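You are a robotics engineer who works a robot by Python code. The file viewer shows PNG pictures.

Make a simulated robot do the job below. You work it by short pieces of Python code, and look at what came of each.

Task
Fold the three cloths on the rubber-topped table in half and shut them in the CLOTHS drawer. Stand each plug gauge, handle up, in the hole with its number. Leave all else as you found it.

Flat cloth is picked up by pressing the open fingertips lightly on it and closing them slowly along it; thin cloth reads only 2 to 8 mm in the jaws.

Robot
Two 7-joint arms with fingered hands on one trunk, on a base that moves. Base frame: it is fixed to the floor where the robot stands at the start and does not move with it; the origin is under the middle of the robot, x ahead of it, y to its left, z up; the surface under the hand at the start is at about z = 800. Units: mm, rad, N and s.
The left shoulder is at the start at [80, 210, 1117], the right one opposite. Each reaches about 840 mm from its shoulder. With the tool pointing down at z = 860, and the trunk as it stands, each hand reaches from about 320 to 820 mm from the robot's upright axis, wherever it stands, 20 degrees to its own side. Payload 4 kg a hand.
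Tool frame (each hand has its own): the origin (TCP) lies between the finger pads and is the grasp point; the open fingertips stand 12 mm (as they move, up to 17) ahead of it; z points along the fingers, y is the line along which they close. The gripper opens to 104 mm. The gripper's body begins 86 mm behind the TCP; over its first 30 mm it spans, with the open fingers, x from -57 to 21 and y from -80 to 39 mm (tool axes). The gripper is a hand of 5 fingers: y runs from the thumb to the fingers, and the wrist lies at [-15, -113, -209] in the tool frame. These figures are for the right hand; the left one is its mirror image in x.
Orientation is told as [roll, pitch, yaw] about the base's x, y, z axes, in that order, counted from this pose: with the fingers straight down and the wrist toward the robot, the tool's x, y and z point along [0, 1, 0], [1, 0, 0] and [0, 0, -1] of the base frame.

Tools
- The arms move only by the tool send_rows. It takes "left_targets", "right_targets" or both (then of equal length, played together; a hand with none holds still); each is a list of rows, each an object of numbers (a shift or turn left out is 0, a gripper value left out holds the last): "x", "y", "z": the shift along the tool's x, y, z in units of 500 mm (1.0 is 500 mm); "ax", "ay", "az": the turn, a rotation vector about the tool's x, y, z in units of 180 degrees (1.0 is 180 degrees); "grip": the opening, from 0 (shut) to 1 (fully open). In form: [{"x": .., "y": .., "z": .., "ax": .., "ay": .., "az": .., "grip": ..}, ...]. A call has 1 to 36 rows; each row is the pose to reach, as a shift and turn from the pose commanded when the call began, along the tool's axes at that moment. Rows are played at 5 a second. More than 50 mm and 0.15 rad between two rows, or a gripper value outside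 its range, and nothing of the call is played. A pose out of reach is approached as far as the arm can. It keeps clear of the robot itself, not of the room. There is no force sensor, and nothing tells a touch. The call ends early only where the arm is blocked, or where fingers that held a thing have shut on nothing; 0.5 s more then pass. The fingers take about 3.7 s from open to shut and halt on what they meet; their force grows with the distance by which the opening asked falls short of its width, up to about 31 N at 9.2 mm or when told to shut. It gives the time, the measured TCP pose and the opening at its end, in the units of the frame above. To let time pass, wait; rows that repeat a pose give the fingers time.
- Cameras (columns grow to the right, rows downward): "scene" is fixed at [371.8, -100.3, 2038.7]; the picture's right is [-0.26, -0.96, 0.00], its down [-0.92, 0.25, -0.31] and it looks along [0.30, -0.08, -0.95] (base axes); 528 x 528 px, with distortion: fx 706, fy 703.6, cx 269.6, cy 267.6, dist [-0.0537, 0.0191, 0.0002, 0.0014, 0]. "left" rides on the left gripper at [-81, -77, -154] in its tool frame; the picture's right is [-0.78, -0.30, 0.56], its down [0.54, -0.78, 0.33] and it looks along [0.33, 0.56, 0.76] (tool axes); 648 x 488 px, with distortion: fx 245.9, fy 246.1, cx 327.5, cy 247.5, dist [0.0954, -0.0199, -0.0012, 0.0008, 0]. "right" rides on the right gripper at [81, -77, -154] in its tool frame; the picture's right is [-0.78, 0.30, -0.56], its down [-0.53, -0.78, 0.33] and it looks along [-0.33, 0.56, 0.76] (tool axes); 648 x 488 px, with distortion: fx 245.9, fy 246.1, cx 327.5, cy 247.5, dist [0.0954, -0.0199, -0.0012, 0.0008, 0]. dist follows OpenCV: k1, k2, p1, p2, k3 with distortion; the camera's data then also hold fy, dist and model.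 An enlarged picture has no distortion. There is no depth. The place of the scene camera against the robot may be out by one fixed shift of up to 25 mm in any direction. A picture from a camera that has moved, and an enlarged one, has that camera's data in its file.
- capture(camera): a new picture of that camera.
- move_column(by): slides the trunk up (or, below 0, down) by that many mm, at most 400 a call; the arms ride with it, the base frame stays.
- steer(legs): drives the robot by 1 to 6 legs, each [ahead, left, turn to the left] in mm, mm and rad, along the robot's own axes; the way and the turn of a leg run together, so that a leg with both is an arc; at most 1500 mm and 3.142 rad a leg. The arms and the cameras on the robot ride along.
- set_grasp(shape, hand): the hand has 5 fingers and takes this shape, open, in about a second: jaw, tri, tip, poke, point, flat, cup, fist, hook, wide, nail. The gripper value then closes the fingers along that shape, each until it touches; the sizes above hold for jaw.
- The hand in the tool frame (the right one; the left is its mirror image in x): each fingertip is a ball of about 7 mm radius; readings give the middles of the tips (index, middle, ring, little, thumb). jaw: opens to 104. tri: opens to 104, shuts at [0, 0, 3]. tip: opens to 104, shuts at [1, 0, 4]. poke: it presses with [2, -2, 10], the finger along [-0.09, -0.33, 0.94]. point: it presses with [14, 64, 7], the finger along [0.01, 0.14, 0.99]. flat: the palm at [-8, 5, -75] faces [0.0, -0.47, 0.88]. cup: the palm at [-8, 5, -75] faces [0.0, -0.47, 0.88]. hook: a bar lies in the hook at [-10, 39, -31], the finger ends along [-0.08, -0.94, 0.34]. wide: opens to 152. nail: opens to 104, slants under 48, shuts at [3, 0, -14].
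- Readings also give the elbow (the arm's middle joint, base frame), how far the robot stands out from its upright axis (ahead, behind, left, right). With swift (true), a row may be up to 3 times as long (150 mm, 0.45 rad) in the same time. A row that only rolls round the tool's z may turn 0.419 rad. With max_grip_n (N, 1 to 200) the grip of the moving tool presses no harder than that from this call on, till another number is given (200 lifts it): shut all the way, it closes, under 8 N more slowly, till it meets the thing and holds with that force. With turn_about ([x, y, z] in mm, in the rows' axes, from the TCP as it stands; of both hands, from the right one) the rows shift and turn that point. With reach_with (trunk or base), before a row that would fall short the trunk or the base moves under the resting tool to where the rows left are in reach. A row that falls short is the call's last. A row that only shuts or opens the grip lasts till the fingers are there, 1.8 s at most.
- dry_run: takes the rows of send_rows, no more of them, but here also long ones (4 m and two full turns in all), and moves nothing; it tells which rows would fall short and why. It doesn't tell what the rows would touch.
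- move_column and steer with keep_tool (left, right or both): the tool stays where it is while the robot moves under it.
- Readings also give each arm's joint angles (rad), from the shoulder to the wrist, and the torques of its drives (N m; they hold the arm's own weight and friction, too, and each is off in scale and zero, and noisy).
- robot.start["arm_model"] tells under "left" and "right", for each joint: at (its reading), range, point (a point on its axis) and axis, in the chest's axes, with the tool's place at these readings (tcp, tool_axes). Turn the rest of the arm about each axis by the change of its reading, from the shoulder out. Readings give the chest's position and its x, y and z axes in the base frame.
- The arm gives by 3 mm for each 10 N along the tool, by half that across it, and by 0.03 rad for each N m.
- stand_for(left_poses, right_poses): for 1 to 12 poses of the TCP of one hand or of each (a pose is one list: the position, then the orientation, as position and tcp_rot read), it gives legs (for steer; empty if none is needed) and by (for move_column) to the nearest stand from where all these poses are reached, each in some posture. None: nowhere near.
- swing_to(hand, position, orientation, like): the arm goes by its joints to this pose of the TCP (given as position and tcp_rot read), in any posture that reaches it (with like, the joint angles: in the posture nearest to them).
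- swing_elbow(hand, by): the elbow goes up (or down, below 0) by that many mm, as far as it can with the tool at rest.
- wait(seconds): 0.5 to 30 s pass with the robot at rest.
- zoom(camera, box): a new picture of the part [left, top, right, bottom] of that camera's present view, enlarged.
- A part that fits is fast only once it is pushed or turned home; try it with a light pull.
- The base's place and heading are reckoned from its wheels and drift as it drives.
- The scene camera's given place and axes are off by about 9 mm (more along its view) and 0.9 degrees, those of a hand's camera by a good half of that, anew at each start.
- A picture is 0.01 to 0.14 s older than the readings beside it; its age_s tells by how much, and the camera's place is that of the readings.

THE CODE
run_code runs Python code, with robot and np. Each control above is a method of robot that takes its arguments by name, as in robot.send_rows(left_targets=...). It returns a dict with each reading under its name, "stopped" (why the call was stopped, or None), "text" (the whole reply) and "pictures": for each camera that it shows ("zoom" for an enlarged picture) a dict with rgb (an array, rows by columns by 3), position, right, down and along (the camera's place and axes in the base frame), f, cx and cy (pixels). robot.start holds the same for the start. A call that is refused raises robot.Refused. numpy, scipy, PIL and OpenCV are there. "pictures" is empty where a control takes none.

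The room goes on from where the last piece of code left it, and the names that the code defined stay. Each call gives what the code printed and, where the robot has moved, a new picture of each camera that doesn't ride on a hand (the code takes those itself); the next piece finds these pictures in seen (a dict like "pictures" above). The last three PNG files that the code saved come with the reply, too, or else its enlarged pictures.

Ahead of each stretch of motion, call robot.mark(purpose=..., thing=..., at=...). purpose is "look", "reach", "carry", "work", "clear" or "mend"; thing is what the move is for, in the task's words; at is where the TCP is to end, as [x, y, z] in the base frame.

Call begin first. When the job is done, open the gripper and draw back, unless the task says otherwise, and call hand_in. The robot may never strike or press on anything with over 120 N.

Request:
begin()

```text
The code runs in /workdir/runs/start0.
t: 0.0
left_position: [488.5, 4.9, 975.0]
left_tcp_rot: [0.002, 0.002, 0.002]
left_grip_width: 103.6
left_shape: jaw
left_fingertips: [[-5.7, 57.6, 2.8], [10.9, 59.1, 3.8], [28.4, 60.0, -0.1], [43.2, 57.3, -19.4], [-0.6, -59.3, 2.1]]
left_joint angles: [-1.159, 1.103, 0.789, 1.745, -0.97, -1.705, -0.136]
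left_joint torques: [0.78, 10.85, -3.68, 2.66, 0.25, 0.92, 0.02]
left_elbow: [172.0, -35.0, 969.0]
right_position: [447.7, -418.7, 1019.0]
right_tcp_rot: [0.0, 0.0, -0.002]
right_grip_width: 103.6
right_shape: jaw
right_fingertips: [[6.1, 57.9, 3.2], [-11.4, 58.7, 3.8], [-27.5, 59.5, 0.2], [-42.4, 57.5, -19.4], [0.3, -58.8, 1.8]]
right_joint angles: [1.368, 1.295, -0.84, 1.751, 1.243, -1.682, 0.141]
right_joint torques: [1.05, 12.13, 4.61, 0.68, 0.01, 0.98, 0.1]
right_elbow: [123.0, -492.0, 1022.0]
trunk travel left (down, up): [-492.0, 348.0]
robot x, y, heading: [1.1, -1.4, 0.001]
stands out: [560.0, 270.0, 290.0, 560.0]
chest position: [2.3, -2.1, 1116.8]
chest axes: [[1.0, 0.0, -0.0021], [0.0, 1.0, 0.0019], [0.0021, -0.0019, 1.0]]
at 0 s; pictures: scene
```

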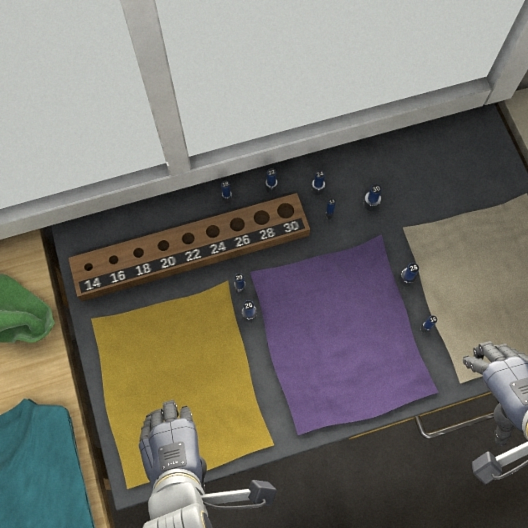

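```python
import numpy as np, cv2, json
from PIL import Image
print(robot.start.keys())
print(robot.start['text'])
print(robot.start['arm_model'])
def save(p,name,scale=1):
    im=Image.fromarray(p['rgb'])
    if scale!=1: im=im.resize((int(im.width*scale),int(im.height*scale)),Image.LANCZOS)
    im.save(name)
l=robot.capture(camera='left'); r=robot.capture(camera='right'); s=robot.capture(camera='scene')
for k,v in (('left',l),('right',r),('scene',s)):
    p=v['pictures'][k]
    print({a:b for a,b in p.items() if a!='rgb'})
save(l['pictures']['left'],'l.png',1.5);save(r['pictures']['right'],'r.png',1.5);save(s['pictures']['scene'],'s.png',2)
```

```text
dict_keys(['stopped', 'text', 't', 'left_position', 'left_tcp_rot', 'left_grip_width', 'left_shape', 'left_fingertips', 'left_joint angles', 'left_joint torques', 'left_elbow', 'right_position', 'right_tcp_rot', 'right_grip_width', 'right_shape', 'right_fingertips', 'right_joint angles', 'right_joint torques', 'right_elbow', 'trunk travel left (down, up)', 'robot x, y, heading', 'stands out', 'chest position', 'chest axes', 'pictures', 'arm_model'])
t: 0.0
left_position: [488.5, 4.9, 975.0]
left_tcp_rot: [0.002, 0.002, 0.002]
left_grip_width: 103.6
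left_shape: jaw
left_fingertips: [[-5.7, 57.6, 2.8], [10.9, 59.1, 3.8], [28.4, 60.0, -0.1], [43.2, 57.3, -19.4], [-0.6, -59.3, 2.1]]
left_joint angles: [-1.159, 1.103, 0.789, 1.745, -0.97, -1.705, -0.136]
left_joint torques: [0.78, 10.85, -3.68, 2.66, 0.25, 0.92, 0.02]
left_elbow: [172.0, -35.0, 969.0]
right_position: [447.7, -418.7, 1019.0]
right_tcp_rot: [0.0, 0.0, -0.002]
right_grip_width: 103.6
right_shape: jaw
right_fingertips: [[6.1, 57.9, 3.2], [-11.4, 58.7, 3.8], [-27.5, 59.5, 0.2], [-42.4, 57.5, -19.4], [0.3, -58.8, 1.8]]
right_joint angles: [1.368, 1.295, -0.84, 1.751, 1.243, -1.682, 0.141]
right_joint torques: [1.05, 12.13, 4.61, 0.68, 0.01, 0.98, 0.1]
right_elbow: [123.0, -492.0, 1022.0]
trunk travel left (down, up): [-492.0, 348.0]
robot x, y, heading: [1.1, -1.4, 0.001]
stands out: [560.0, 270.0, 290.0, 560.0]
chest position: [2.3, -2.1, 1116.8]
chest axes: [[1.0, 0.0, -0.0021], [0.0, 1.0, 0.0019], [0.0021, -0.0019, 1.0]]
{'left': {'at': [-1.15838, 1.1034, 0.78854, 1.7462, -0.97005, -1.70554, -0.13666], 'range': [[-1.8675, 1.8675], [-1.15192, 2.16421], [-2.56563, 2.56563], [0.03491, 2.56563], [-2.86234, 2.86234], [-2.00713, 2.00713], [-3.00197, 3.00197]], 'point': [[77.5, 212.3, 69.9], [77.7, 212.1, -0.1], [110.0, 138.4, -40.5], [169.8, -33.4, -147.3], [227.4, -4.0, -73.5], [370.5, 24.0, 69.2], [412.7, 23.9, 13.4]], 'axis': [[-0.0021, 0.0019, 1.0], [-0.9161, -0.4009, -0.0011], [-0.3588, 0.8187, 0.4483], [-0.5189, -0.5742, 0.6333], [-0.7014, -0.1375, -0.6994], [0.1097, -0.9904, 0.0847], [-0.6037, 0.0013, 0.7972]], 'slides': [False, False, False, False, False, False, False], 'tcp': [484.4, 8.6, -139.7], 'tool_axes': [[-0.0011, 1.0, -0.0025], [1.0, 0.0011, 0.0023], [0.0023, -0.0025, -1.0]]}, 'right': {'at': [1.36781, 1.29521, -0.83881, 1.75057, 1.24198, -1.68162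, 0.14207], 'range': [[-1.8675, 1.8675], [-1.15192, 2.16421], [-2.56563, 2.56563], [0.03491, 2.56563], [-2.86234, 2.86234], [-2.00713, 2.00713], [-3.00197, 3.00197]], 'point': [[77.5, -207.7, 70.7], [77.7, -207.9, 0.7], [95.2, -292.7, -23.6], [120.8, -490.2, -93.2], [183.0, -458.0, -24.7], [329.2, -429.0, 114.6], [371.6, -429.2, 58.8]], 'axis': [[0.0021, -0.0019, -1.0], [-0.9795, -0.2015, -0.0016], [0.1945, -0.943, -0.2699], [-0.6154, -0.3316, 0.7151], [0.7168, 0.1419, 0.6827], [0.1115, -0.9898, 0.0887], [0.6048, -0.0032, -0.7964]], 'slides': [False, False, False, False, False, False, False], 'tcp': [443.5, -414.8, -94.3], 'tool_axes': [[0.0012, 1.0, -0.0031], [1.0, -0.0012, 0.0037], [0.0037, -0.0031, -1.0]]}}
{'position': array([ 411.3,  -76.9, 1129.6]), 'right': array([-0.297 , -0.7753, -0.5575]), 'down': array([-0.7775,  0.5353, -0.3302]), 'along': array([ 0.5544,  0.3353, -0.7617]), 'f': 245.9, 'cx': 327.5, 'cy': 247.5, 'fy': 246.1, 'dist': array([ 0.0954, -0.0199, -0.0012,  0.0008,  0.    ]), 'model': 'radial', 'age_s': 0.077}
{'position': array([ 370. , -336.8, 1173.3]), 'right': array([ 0.2947, -0.7771,  0.5562]), 'down': array([-0.7781, -0.5329, -0.3324]), 'along': array([ 0.5547, -0.3348, -0.7617]), 'f': 245.9, 'cx': 327.5, 'cy': 247.5, 'fy': 246.1, 'dist': array([ 0.0954, -0.0199, -0.0012,  0.0008,  0.    ]), 'model': 'radial', 'age_s': 0.087}
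{'position': array([ 371.8, -100.3, 2038.7]), 'right': array([-0.2641, -0.9645,  0.    ]), 'down': array([-0.9164,  0.251 , -0.3119]), 'along': array([ 0.3008, -0.0824, -0.9501]), 'f': 706.0, 'cx': 269.6, 'cy': 267.6, 'fy': 703.6, 'dist': array([-0.0537,  0.0191,  0.0002,  0.0014,  0.    ]), 'model': 'radial', 'age_s': 0.075}
at 0 s; pictures: l.png, r.png, s.png
```

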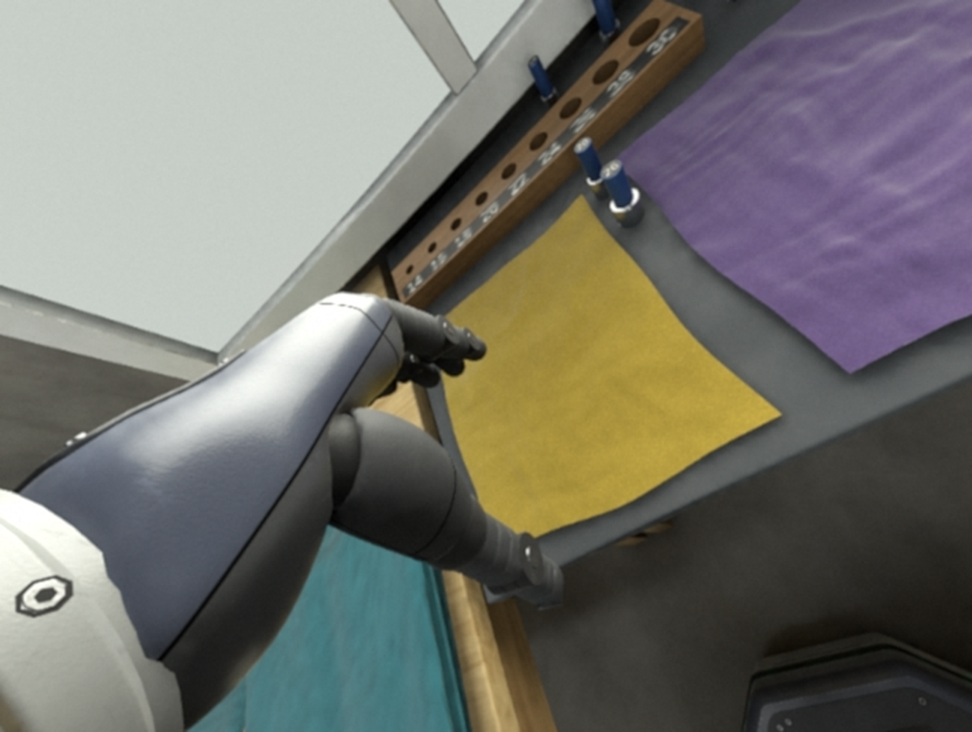

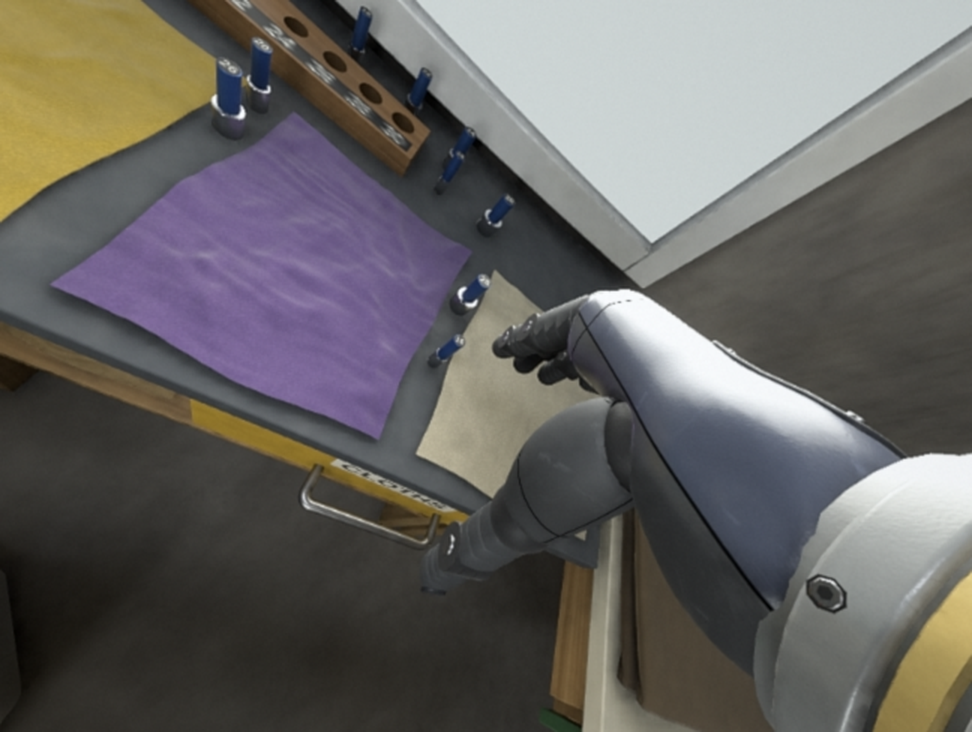

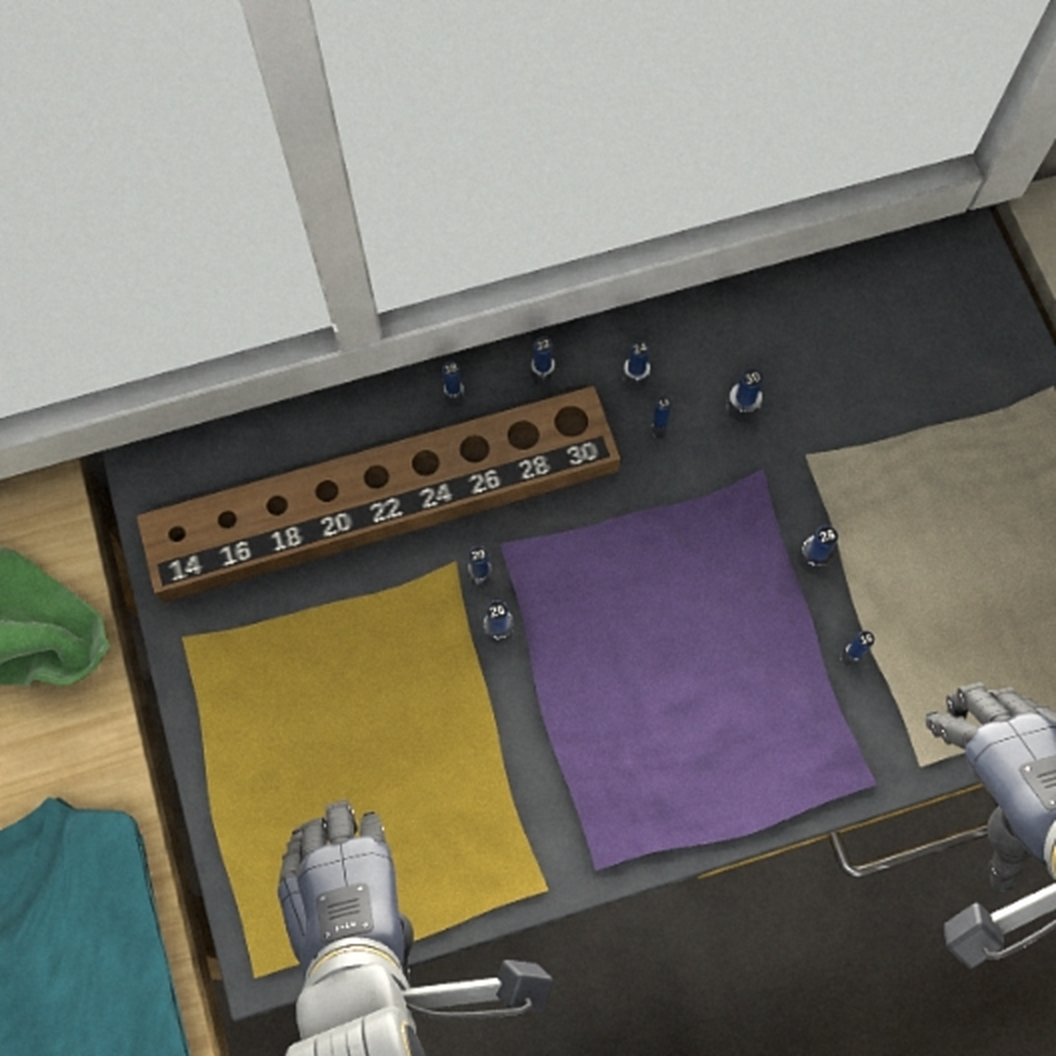

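```python
L0=l['pictures']['left'];R0=r['pictures']['right'];S0=s['pictures']['scene']
z1=robot.zoom(camera='scene',box=[205,155,305,255])['pictures']['zoom']
z2=robot.zoom(camera='scene',box=[300,160,400,260])['pictures']['zoom']
z3=robot.zoom(camera='scene',box=[200,250,300,350])['pictures']['zoom']
print({a:b for a,b in z1.items() if a!='rgb'}, z1['rgb'].shape)
save(z1,'z1.png',1.5);save(z2,'z2.png',1.5);save(z3,'z3.png',1.5)
```

```text
{'position': array([ 371.8, -100.3, 2038.7]), 'right': array([-0.2641, -0.9645,  0.    ]), 'down': array([-0.9164,  0.251 , -0.3119]), 'along': array([ 0.3008, -0.0824, -0.9501]), 'f': 3706.2, 'cx': 340.9, 'cy': 594.4, 'age_s': 0.075} (528, 528, 3)
at 0 s; pictures: z1.png, z2.png, z3.png
```

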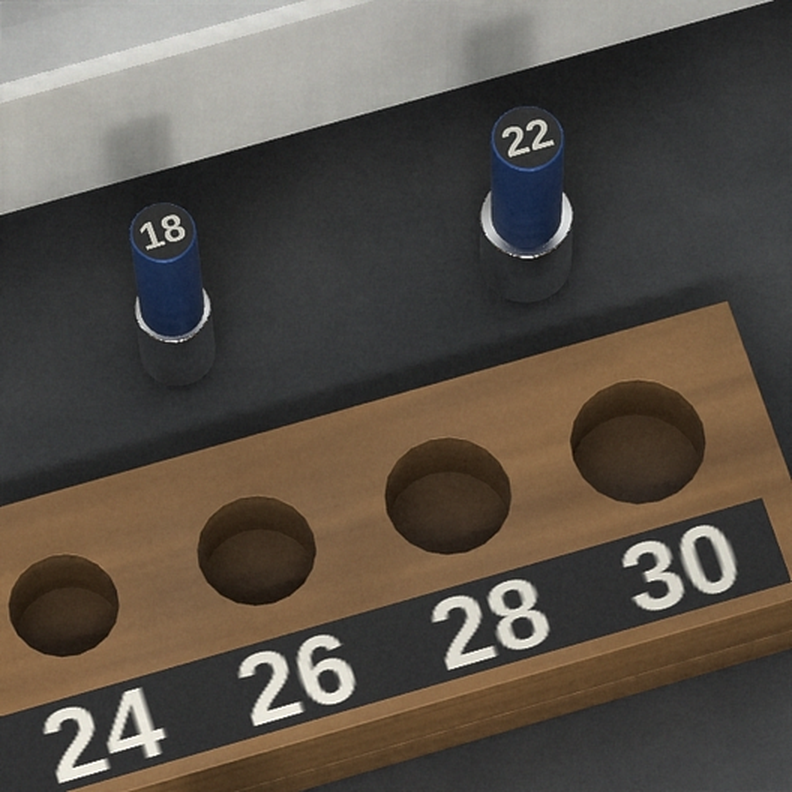

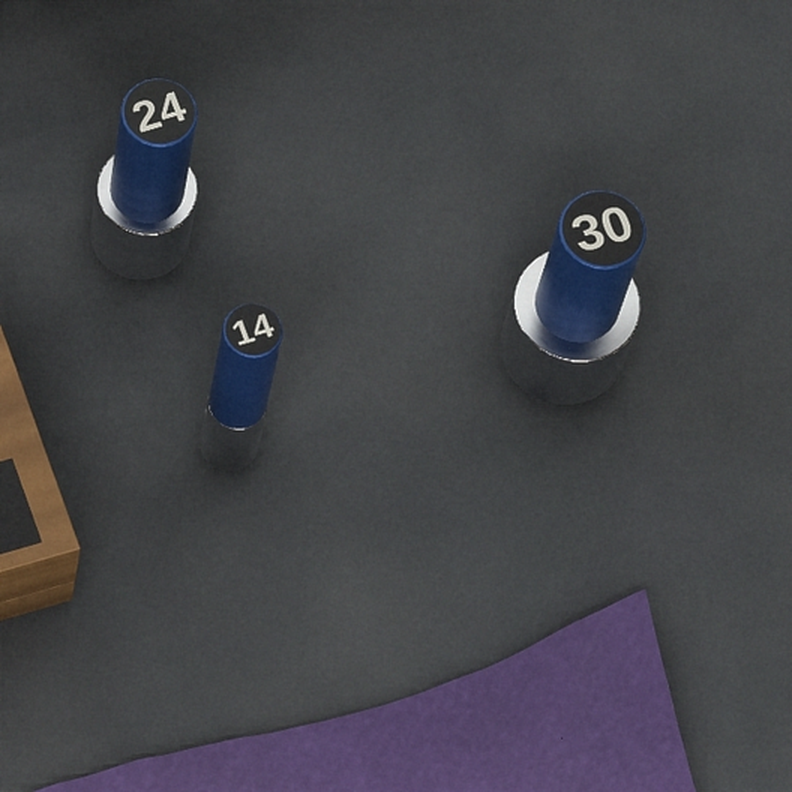

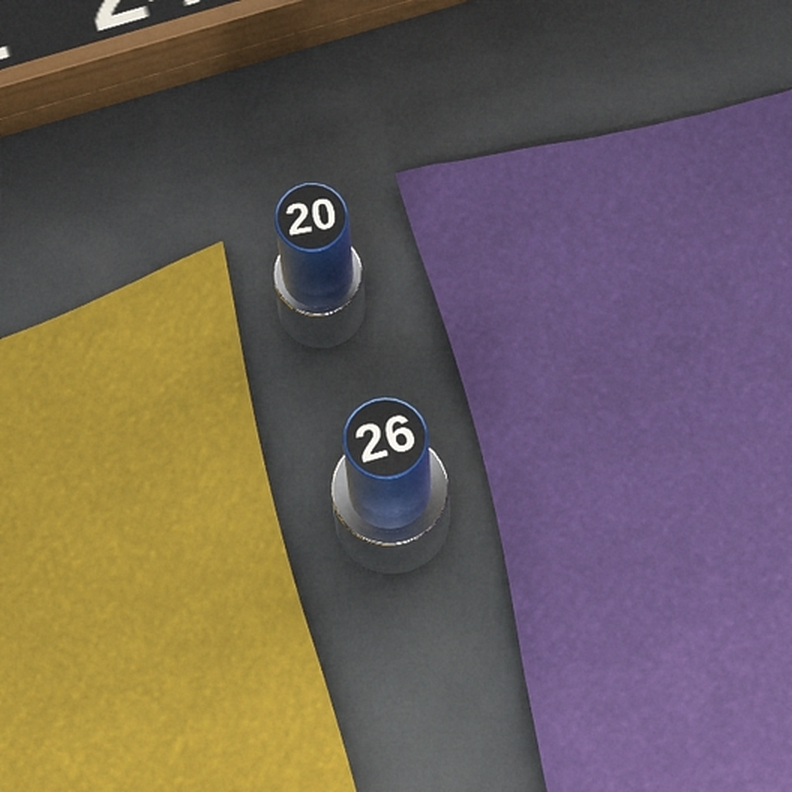

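```python
z4=robot.zoom(camera='scene',box=[370,250,470,350])['pictures']['zoom']
z5=robot.zoom(camera='scene',box=[55,210,155,310])['pictures']['zoom']
z6=robot.zoom(camera='scene',box=[140,190,240,290])['pictures']['zoom']
save(z4,'z1.png',1.5);save(z5,'z2.png',1.5);save(z6,'z3.png',1.5)
```

```text
at 0 s; pictures: z1.png, z2.png, z3.png
```

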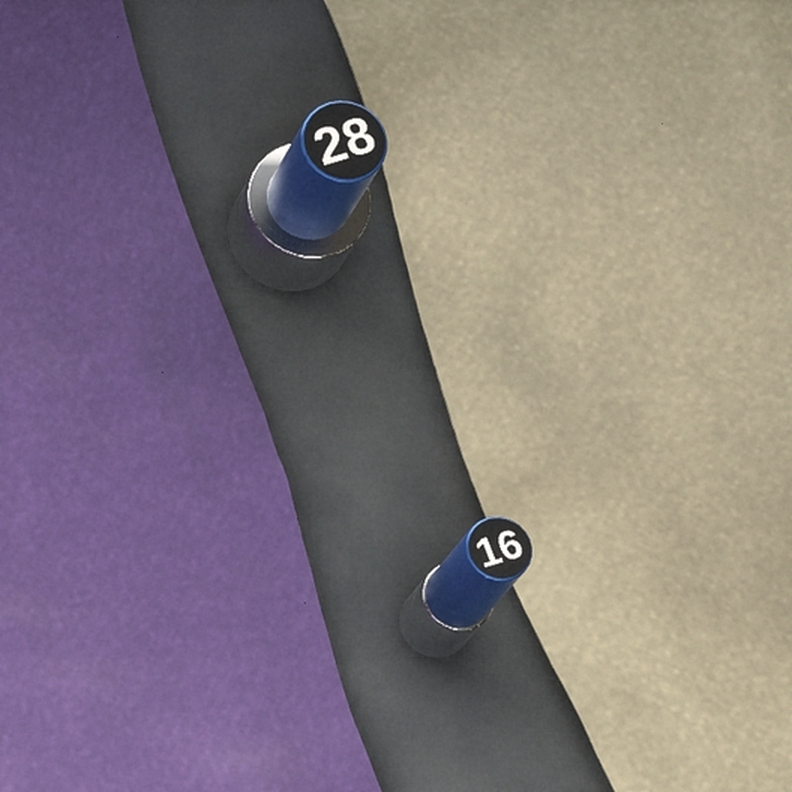

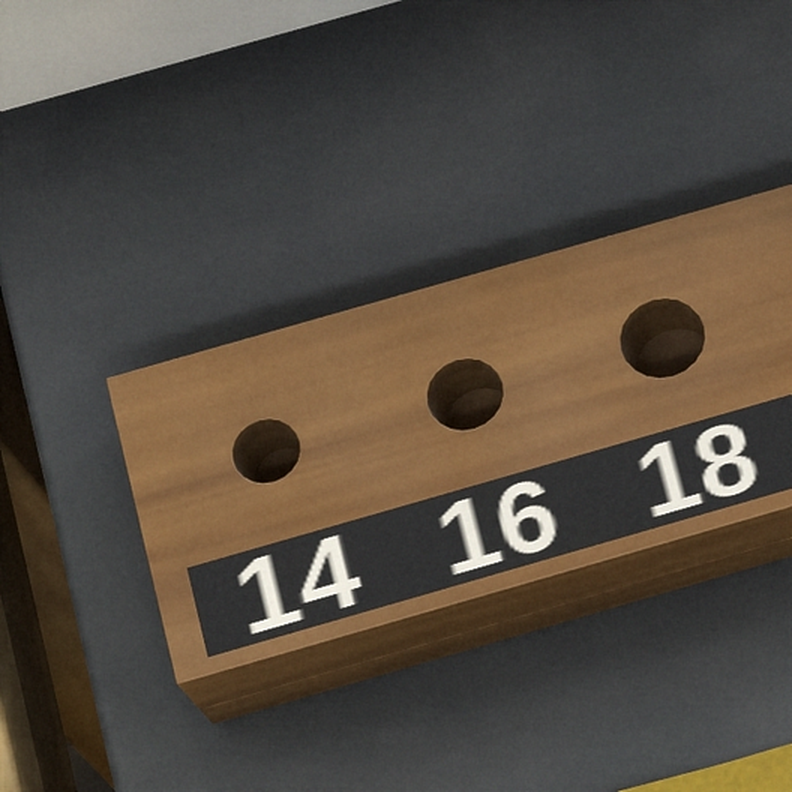

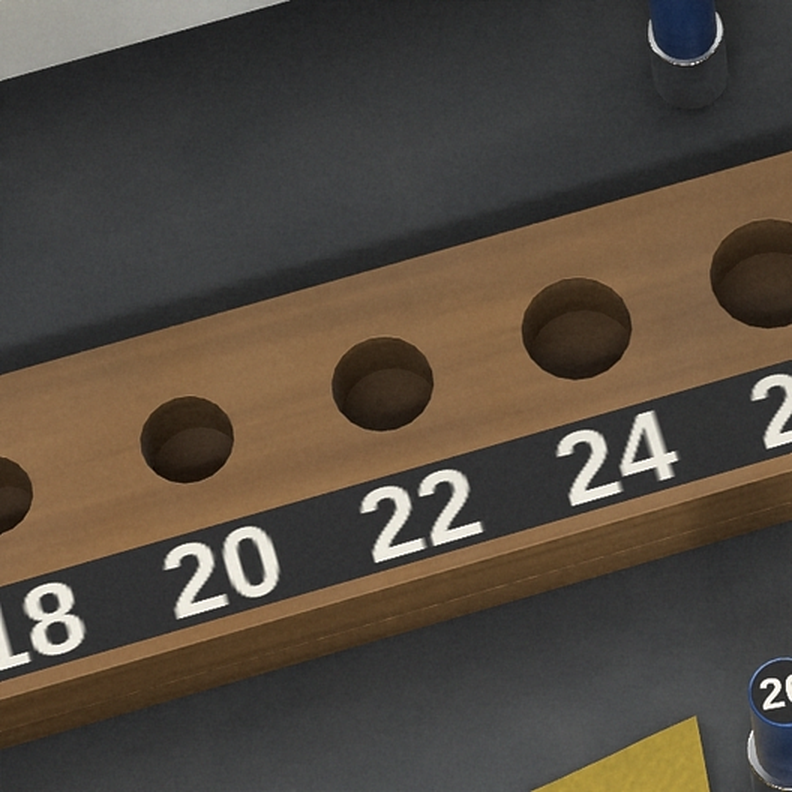

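```python
def Kd(p):
    K=np.array([[p['f'],0,p['cx']],[0,p.get('fy',p['f']),p['cy']],[0,0,1.]])
    d=np.array(p.get('dist',np.zeros(5)),float)
    return K,d
def Rc(p):
    M=np.array([p['right'],p['down'],p['along']],float)
    U,_,Vt=np.linalg.svd(M); return U@Vt
def ray(p,u,v):
    K,d=Kd(p)
    x=cv2.undistortPointsIter(np.array([[[u,v]]],float),K,d,None,None,(3,100,1e-9))[0,0]
    w=Rc(p).T@np.array([x[0],x[1],1.]); return np.array(p['position'],float),w/np.linalg.norm(w)
def atz(p,u,v,z):
    o,w=ray(p,u,v); return o+w*(z-o[2])/w[2]
def proj(p,X):
    K,d=Kd(p); X=np.atleast_2d(np.array(X,float))
    Xc=(X-p['position'])@Rc(p).T
    uv,_=cv2.projectPoints(Xc,np.zeros(3),np.zeros(3),K,d); return uv.reshape(-1,2).squeeze()
def tri(rays):
    A=np.zeros((3,3));b=np.zeros(3)
    for o,w in rays:
        M=np.eye(3)-np.outer(w,w);A+=M;b+=M@o
    X=np.linalg.solve(A,b)
    return X,[round(float(np.linalg.norm(np.cross(X-o,w))),1) for o,w in rays]
np.set_printoptions(precision=1,suppress=True,linewidth=160)
pts={'yel_FR':((583,195),(214,57),(455,563)),'yel_NR':((781,413),None,(547,890)),'pur_NL':((851,373),(52,285),(596,868)),'pur_FL':((617,157),(294,113),(502,545)),
'pur_FR':(None,(471,251),(764,470)),'pur_NR':(None,(378,438),(875,786)),'bei_FL':(None,(495,270),(807,455)),'bei_NL':(None,(417,454),(920,766)),
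'h30':((645,32),(403,122),(571,421)),'h28':((606,72),(371,92),(523,435)),'h26':((570,108),(335,61),(474,448)),'h24':((538,141),(296,27),(425,462)),
'g26':((613,169),(229,67),(497,610)),'g20':((584,146),(261,46),(478,555))}
for k,(a,b,c) in pts.items():
    rs=[]
    if a: rs.append(ray(L0,a[0]/1.5,a[1]/1.5))
    if b: rs.append(ray(R0,b[0]/1.5,b[1]/1.5))
    rS=ray(S0,c[0]/2,c[1]/2)
    print(k, tri(rs) if len(rs)>1 else '', tri(rs+[rS]), atz(S0,c[0]/2,c[1]/2,800))
zr1=robot.zoom(camera='right',box=[100,230,420,470])['pictures']['zoom']
zr2=robot.zoom(camera='right',box=[260,120,480,340])['pictures']['zoom']
zl1=robot.zoom(camera='left',box=[330,300,530,480])['pictures']['zoom']
print(zr1['rgb'].shape,zr2['rgb'].shape)
save(zr1,'z1.png',1.5);save(zr2,'z2.png',1.5);save(zl1,'z3.png',1.5)
```

```text
yel_FR (array([ 715. , -113.7,  858.5]), [2.8, 2.8]) (array([ 733.7, -115.4,  847.2]), [1.2, 12.9, 13.5]) [ 758.4 -126.1  800. ]
yel_NR  (array([ 453.7, -120.5,  890.3]), [9.4, 9.4]) [ 453.2 -129.4  800. ]
pur_NL (array([ 478.1, -166.2,  821.8]), [0.6, 0.6]) (array([ 469.7, -169.3,  830.9]), [9.0, 5.2, 12.6]) [ 459.9 -174.9  800. ]
pur_FL (array([ 760.8, -163. ,  827.4]), [3.1, 3.1]) (array([ 754.6, -165.9,  832.4]), [5.5, 2.6, 4.5]) [ 763.8 -172.1  800. ]
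pur_FR  (array([ 754.5, -405.7,  843.7]), [10.7, 10.7]) [ 770.6 -428.2  800. ]
pur_NR  (array([ 451.6, -389.6,  930.8]), [5.4, 5.4]) [ 462.7 -429.9  800. ]
bei_FL  (array([ 760.6, -448.3,  838.8]), [11.7, 11.7]) [ 774.3 -472.1  800. ]
bei_NL  (array([ 460.4, -430.5,  909.4]), [10.1, 10.1]) [ 468.7 -474.   800. ]
h30 (array([ 848.5, -245.6,  851.1]), [2.9, 2.9]) (array([ 845.4, -250.3,  853.4]), [6.4, 4.9, 9.5]) [ 866.4 -267.   800. ]
h28 (array([ 848.3, -201.7,  850.5]), [2.2, 2.2]) (array([ 843.2, -206. ,  854. ]), [6.0, 3.4, 8.2]) [ 864.6 -219.4  800. ]
h26 (array([ 847.6, -157.4,  849.1]), [2.9, 2.9]) (array([ 842.8, -161.4,  852.6]), [5.7, 3.5, 6.9]) [ 864.  -171.3  800. ]
h24 (array([ 846.4, -113.3,  847.8]), [2.9, 2.9]) (array([ 841.6, -117. ,  851.2]), [5.1, 3.2, 5.4]) [ 862.4 -123.3  800. ]
g26 (array([ 691.9, -140. ,  880.7]), [1.9, 1.9]) (array([ 683.6, -143.7,  887. ]), [6.0, 1.4, 5.0]) [ 704.9 -151.8  800. ]
g20 (array([ 742. , -136.1,  879.5]), [2.2, 2.2]) (array([ 734.7, -140. ,  884.7]), [5.8, 1.8, 5.2]) [ 760.3 -148.4  800. ]
(488, 648, 3) (488, 648, 3)
at 0 s; pictures: z1.png, z2.png, z3.png
```

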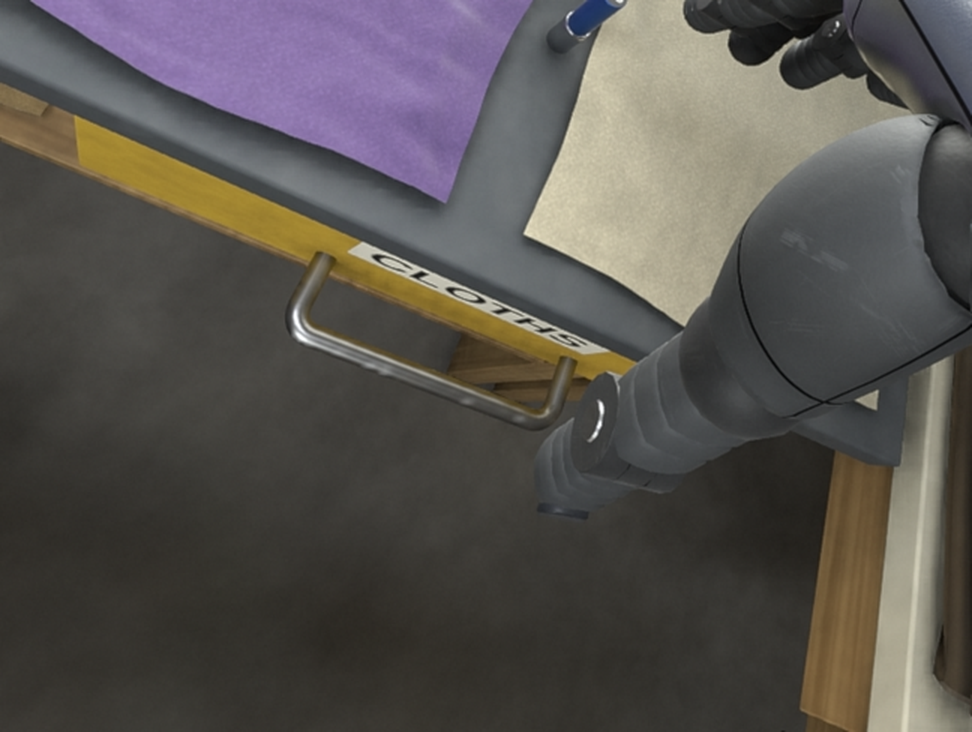

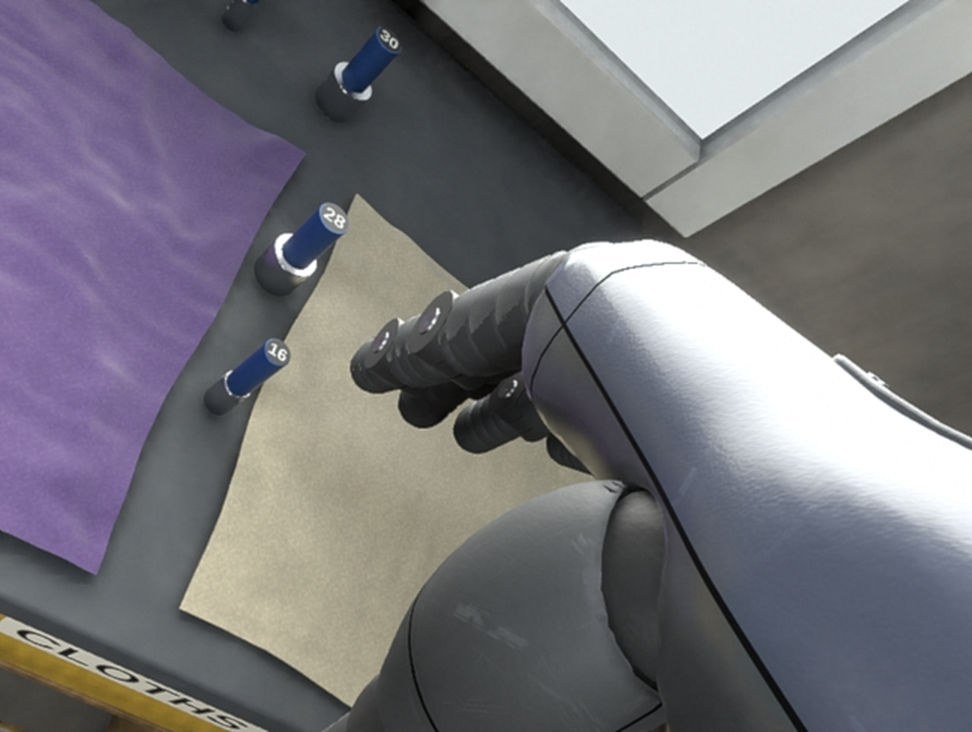

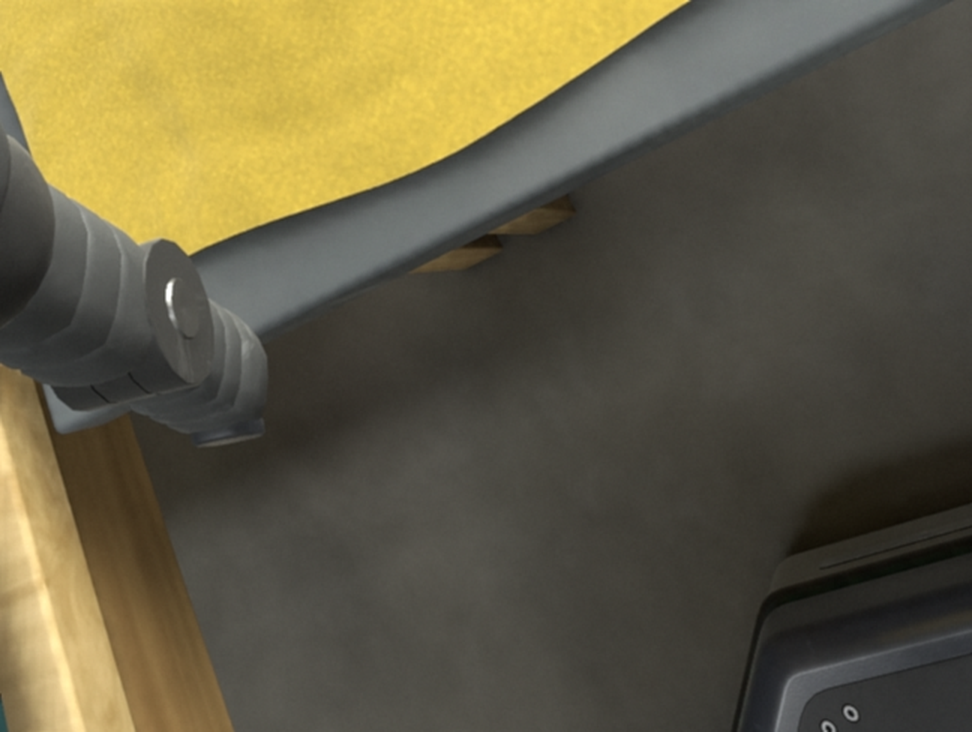

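```python
def ortho(p,z,xr,yr,s=1.0,grid=100):
    xs=np.arange(xr[1],xr[0],-1/s); ys=np.arange(yr[1],yr[0],-1/s)
    X,Y=np.meshgrid(xs,ys,indexing='ij')
    P=np.stack([X,Y,np.full_like(X,z)],-1).reshape(-1,3)
    Pc=(P-p['position'])@Rc(p).T
    K,d=Kd(p)
    zz=np.maximum(Pc[:,2],1e-3); x=Pc[:,0]/zz;y=Pc[:,1]/zz;r2=x*x+y*y
    rad=1+d[0]*r2+d[1]*r2*r2
    xd=x*rad+2*d[2]*x*y+d[3]*(r2+2*x*x); yd=y*rad+d[2]*(r2+2*y*y)+2*d[3]*x*y
    u=K[0,0]*xd+K[0,2];v=K[1,1]*yd+K[1,2]
    bad=(Pc[:,2]<1)|(r2>3.3);u[bad]=-10;v[bad]=-10
    im=cv2.remap(p['rgb'],u.reshape(X.shape).astype('f4'),v.reshape(X.shape).astype('f4'),cv2.INTER_CUBIC)
    im=np.ascontiguousarray(im)
    if grid:
        ov=im.copy()
        for gx in range(int(np.ceil(xr[0]/grid))*grid,int(xr[1])+1,grid):
            r_=int(round((xr[1]-gx)*s));cv2.line(ov,(0,r_),(im.shape[1],r_),(0,255,255),1)
        for gy in range(int(np.ceil(yr[0]/grid))*grid,int(yr[1])+1,grid):
            c_=int(round((yr[1]-gy)*s));cv2.line(ov,(c_,0),(c_,im.shape[0]),(0,255,255),1)
        im=cv2.addWeighted(im,0.7,ov,0.3,0)
        for gx in range(int(np.ceil(xr[0]/grid))*grid,int(xr[1])+1,grid):
            r_=int(round((xr[1]-gx)*s));cv2.putText(im,str(gx),(2,r_-2),0,0.4,(255,80,80),1)
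        for gy in range(int(np.ceil(yr[0]/grid))*grid,int(yr[1])+1,grid):
            c_=int(round((yr[1]-gy)*s));cv2.putText(im,str(gy),(c_+2,12),0,0.4,(255,80,80),1)
    return im
def sv(im,n): Image.fromarray(im).save(n)
sv(ortho(S0,810,(200,1050),(-900,350),0.9),'a.png')
sv(ortho(L0,810,(0,1050),(-700,600),0.8),'b.png')
sv(ortho(R0,810,(0,1050),(-1100,200),0.8),'c.png')
```

```text
at 0 s; pictures: a.png, b.png, c.png
```

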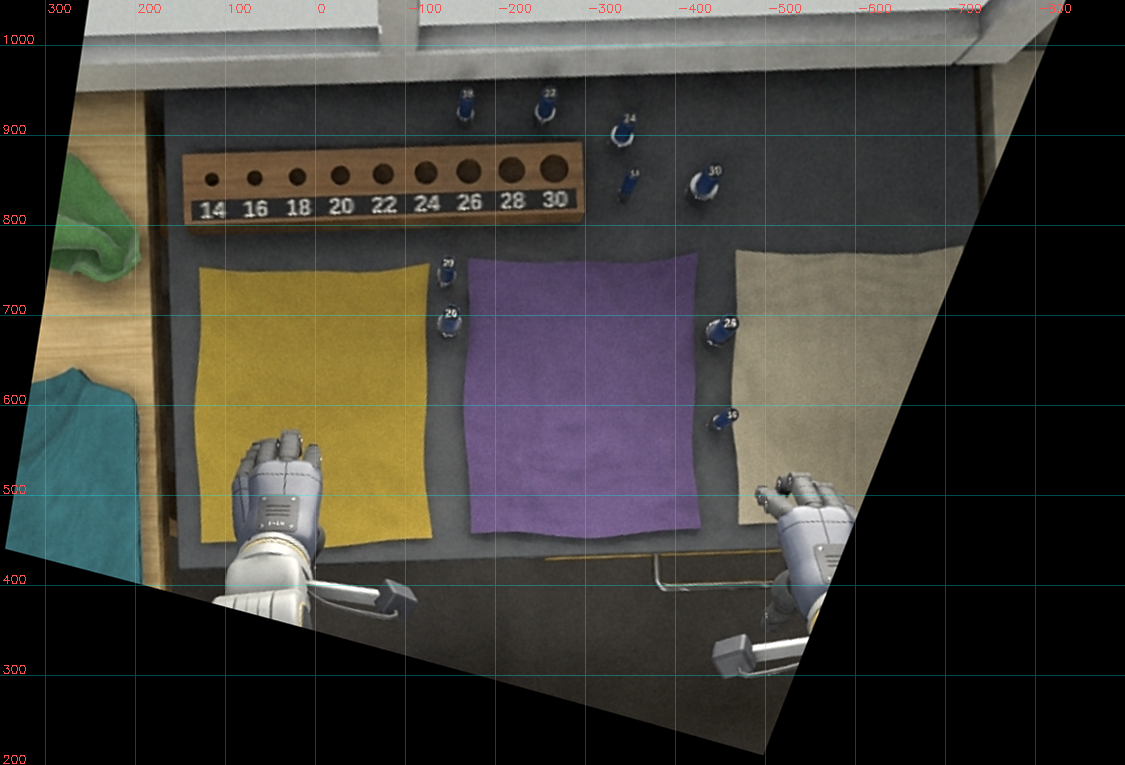

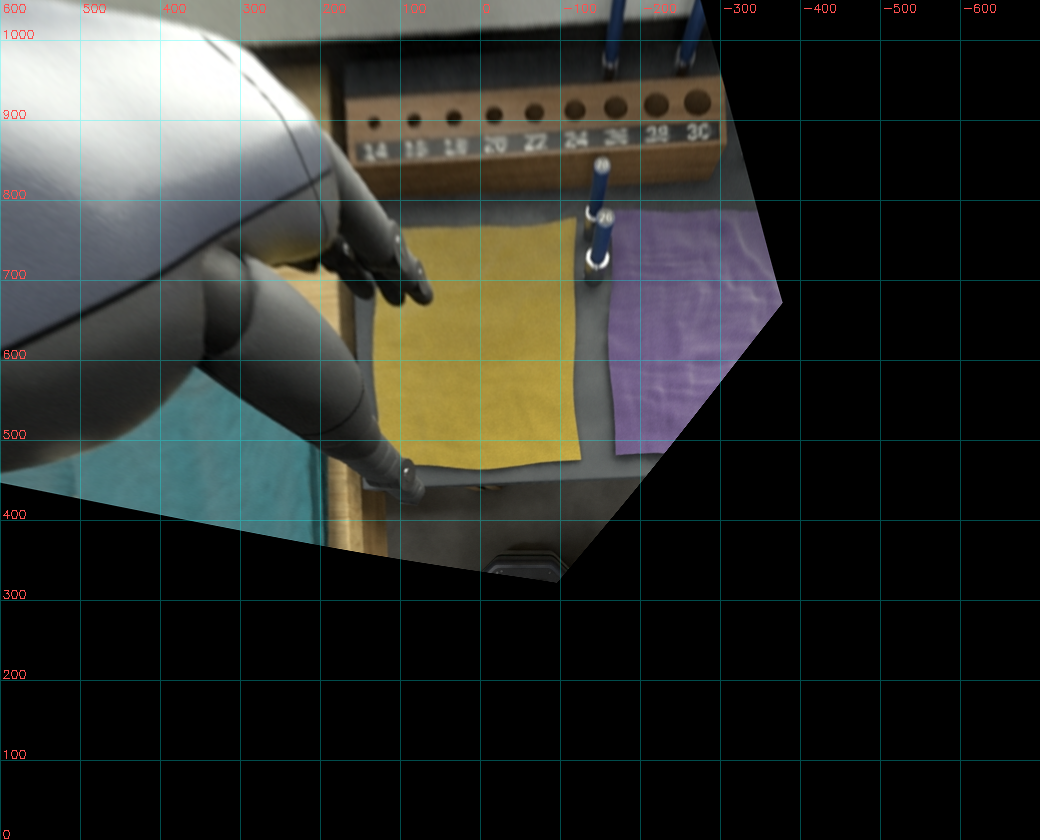

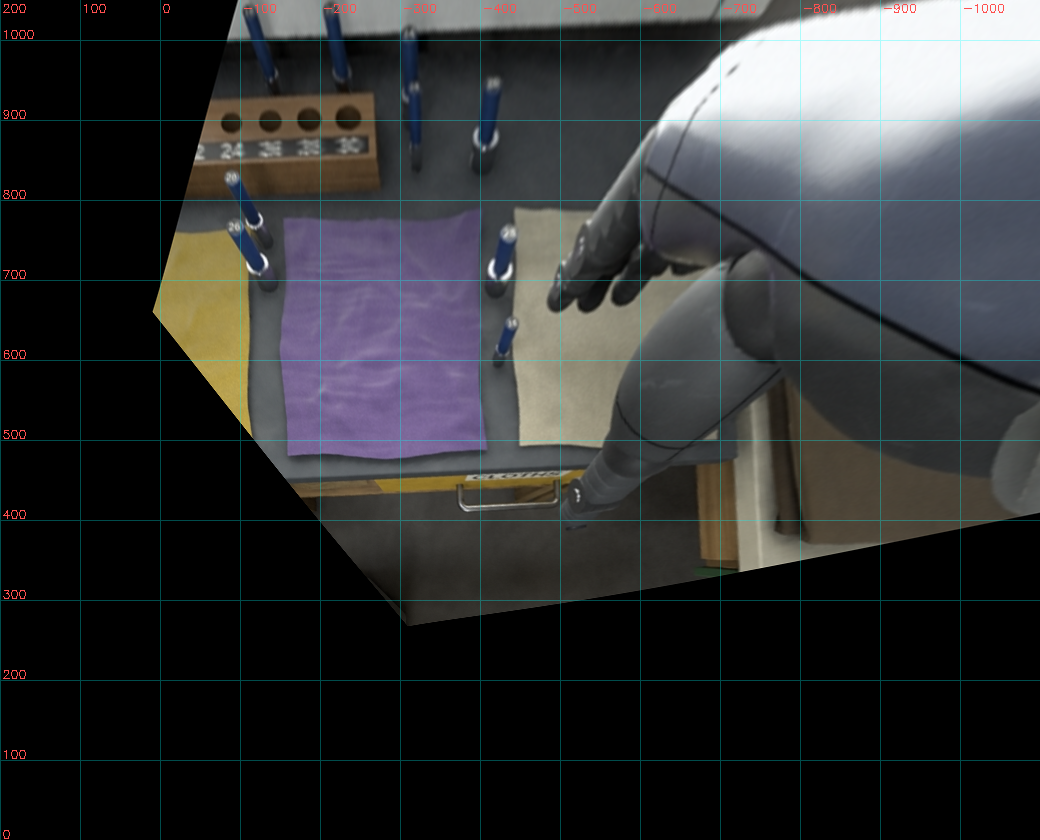

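```python
def zoom(cam,box):
    return robot.zoom(camera=cam,box=[int(b) for b in box])['pictures']['zoom']
zl_a=zoom('left',[330,0,500,128]); zl_b=zoom('left',[240,85,410,213]); zl_c=zoom('left',[360,70,480,160])
zr_a=zoom('right',[130,0,300,128]); zr_b=zoom('right',[240,60,400,180]); zr_c=zoom('right',[250,160,390,265]); zr_d=zoom('right',[180,280,330,392])
sv(np.hstack([zl_a['rgb'],zl_b['rgb']]),'a.png')
sv(np.hstack([zr_a['rgb'],zr_b['rgb']]),'b.png')
sv(np.hstack([zr_c['rgb'],zr_d['rgb']]),'c.png')
print(zl_a['f'],zr_a['f'])
```

```text
988.8 994.5
at 0 s; pictures: a.png, b.png, c.png
```

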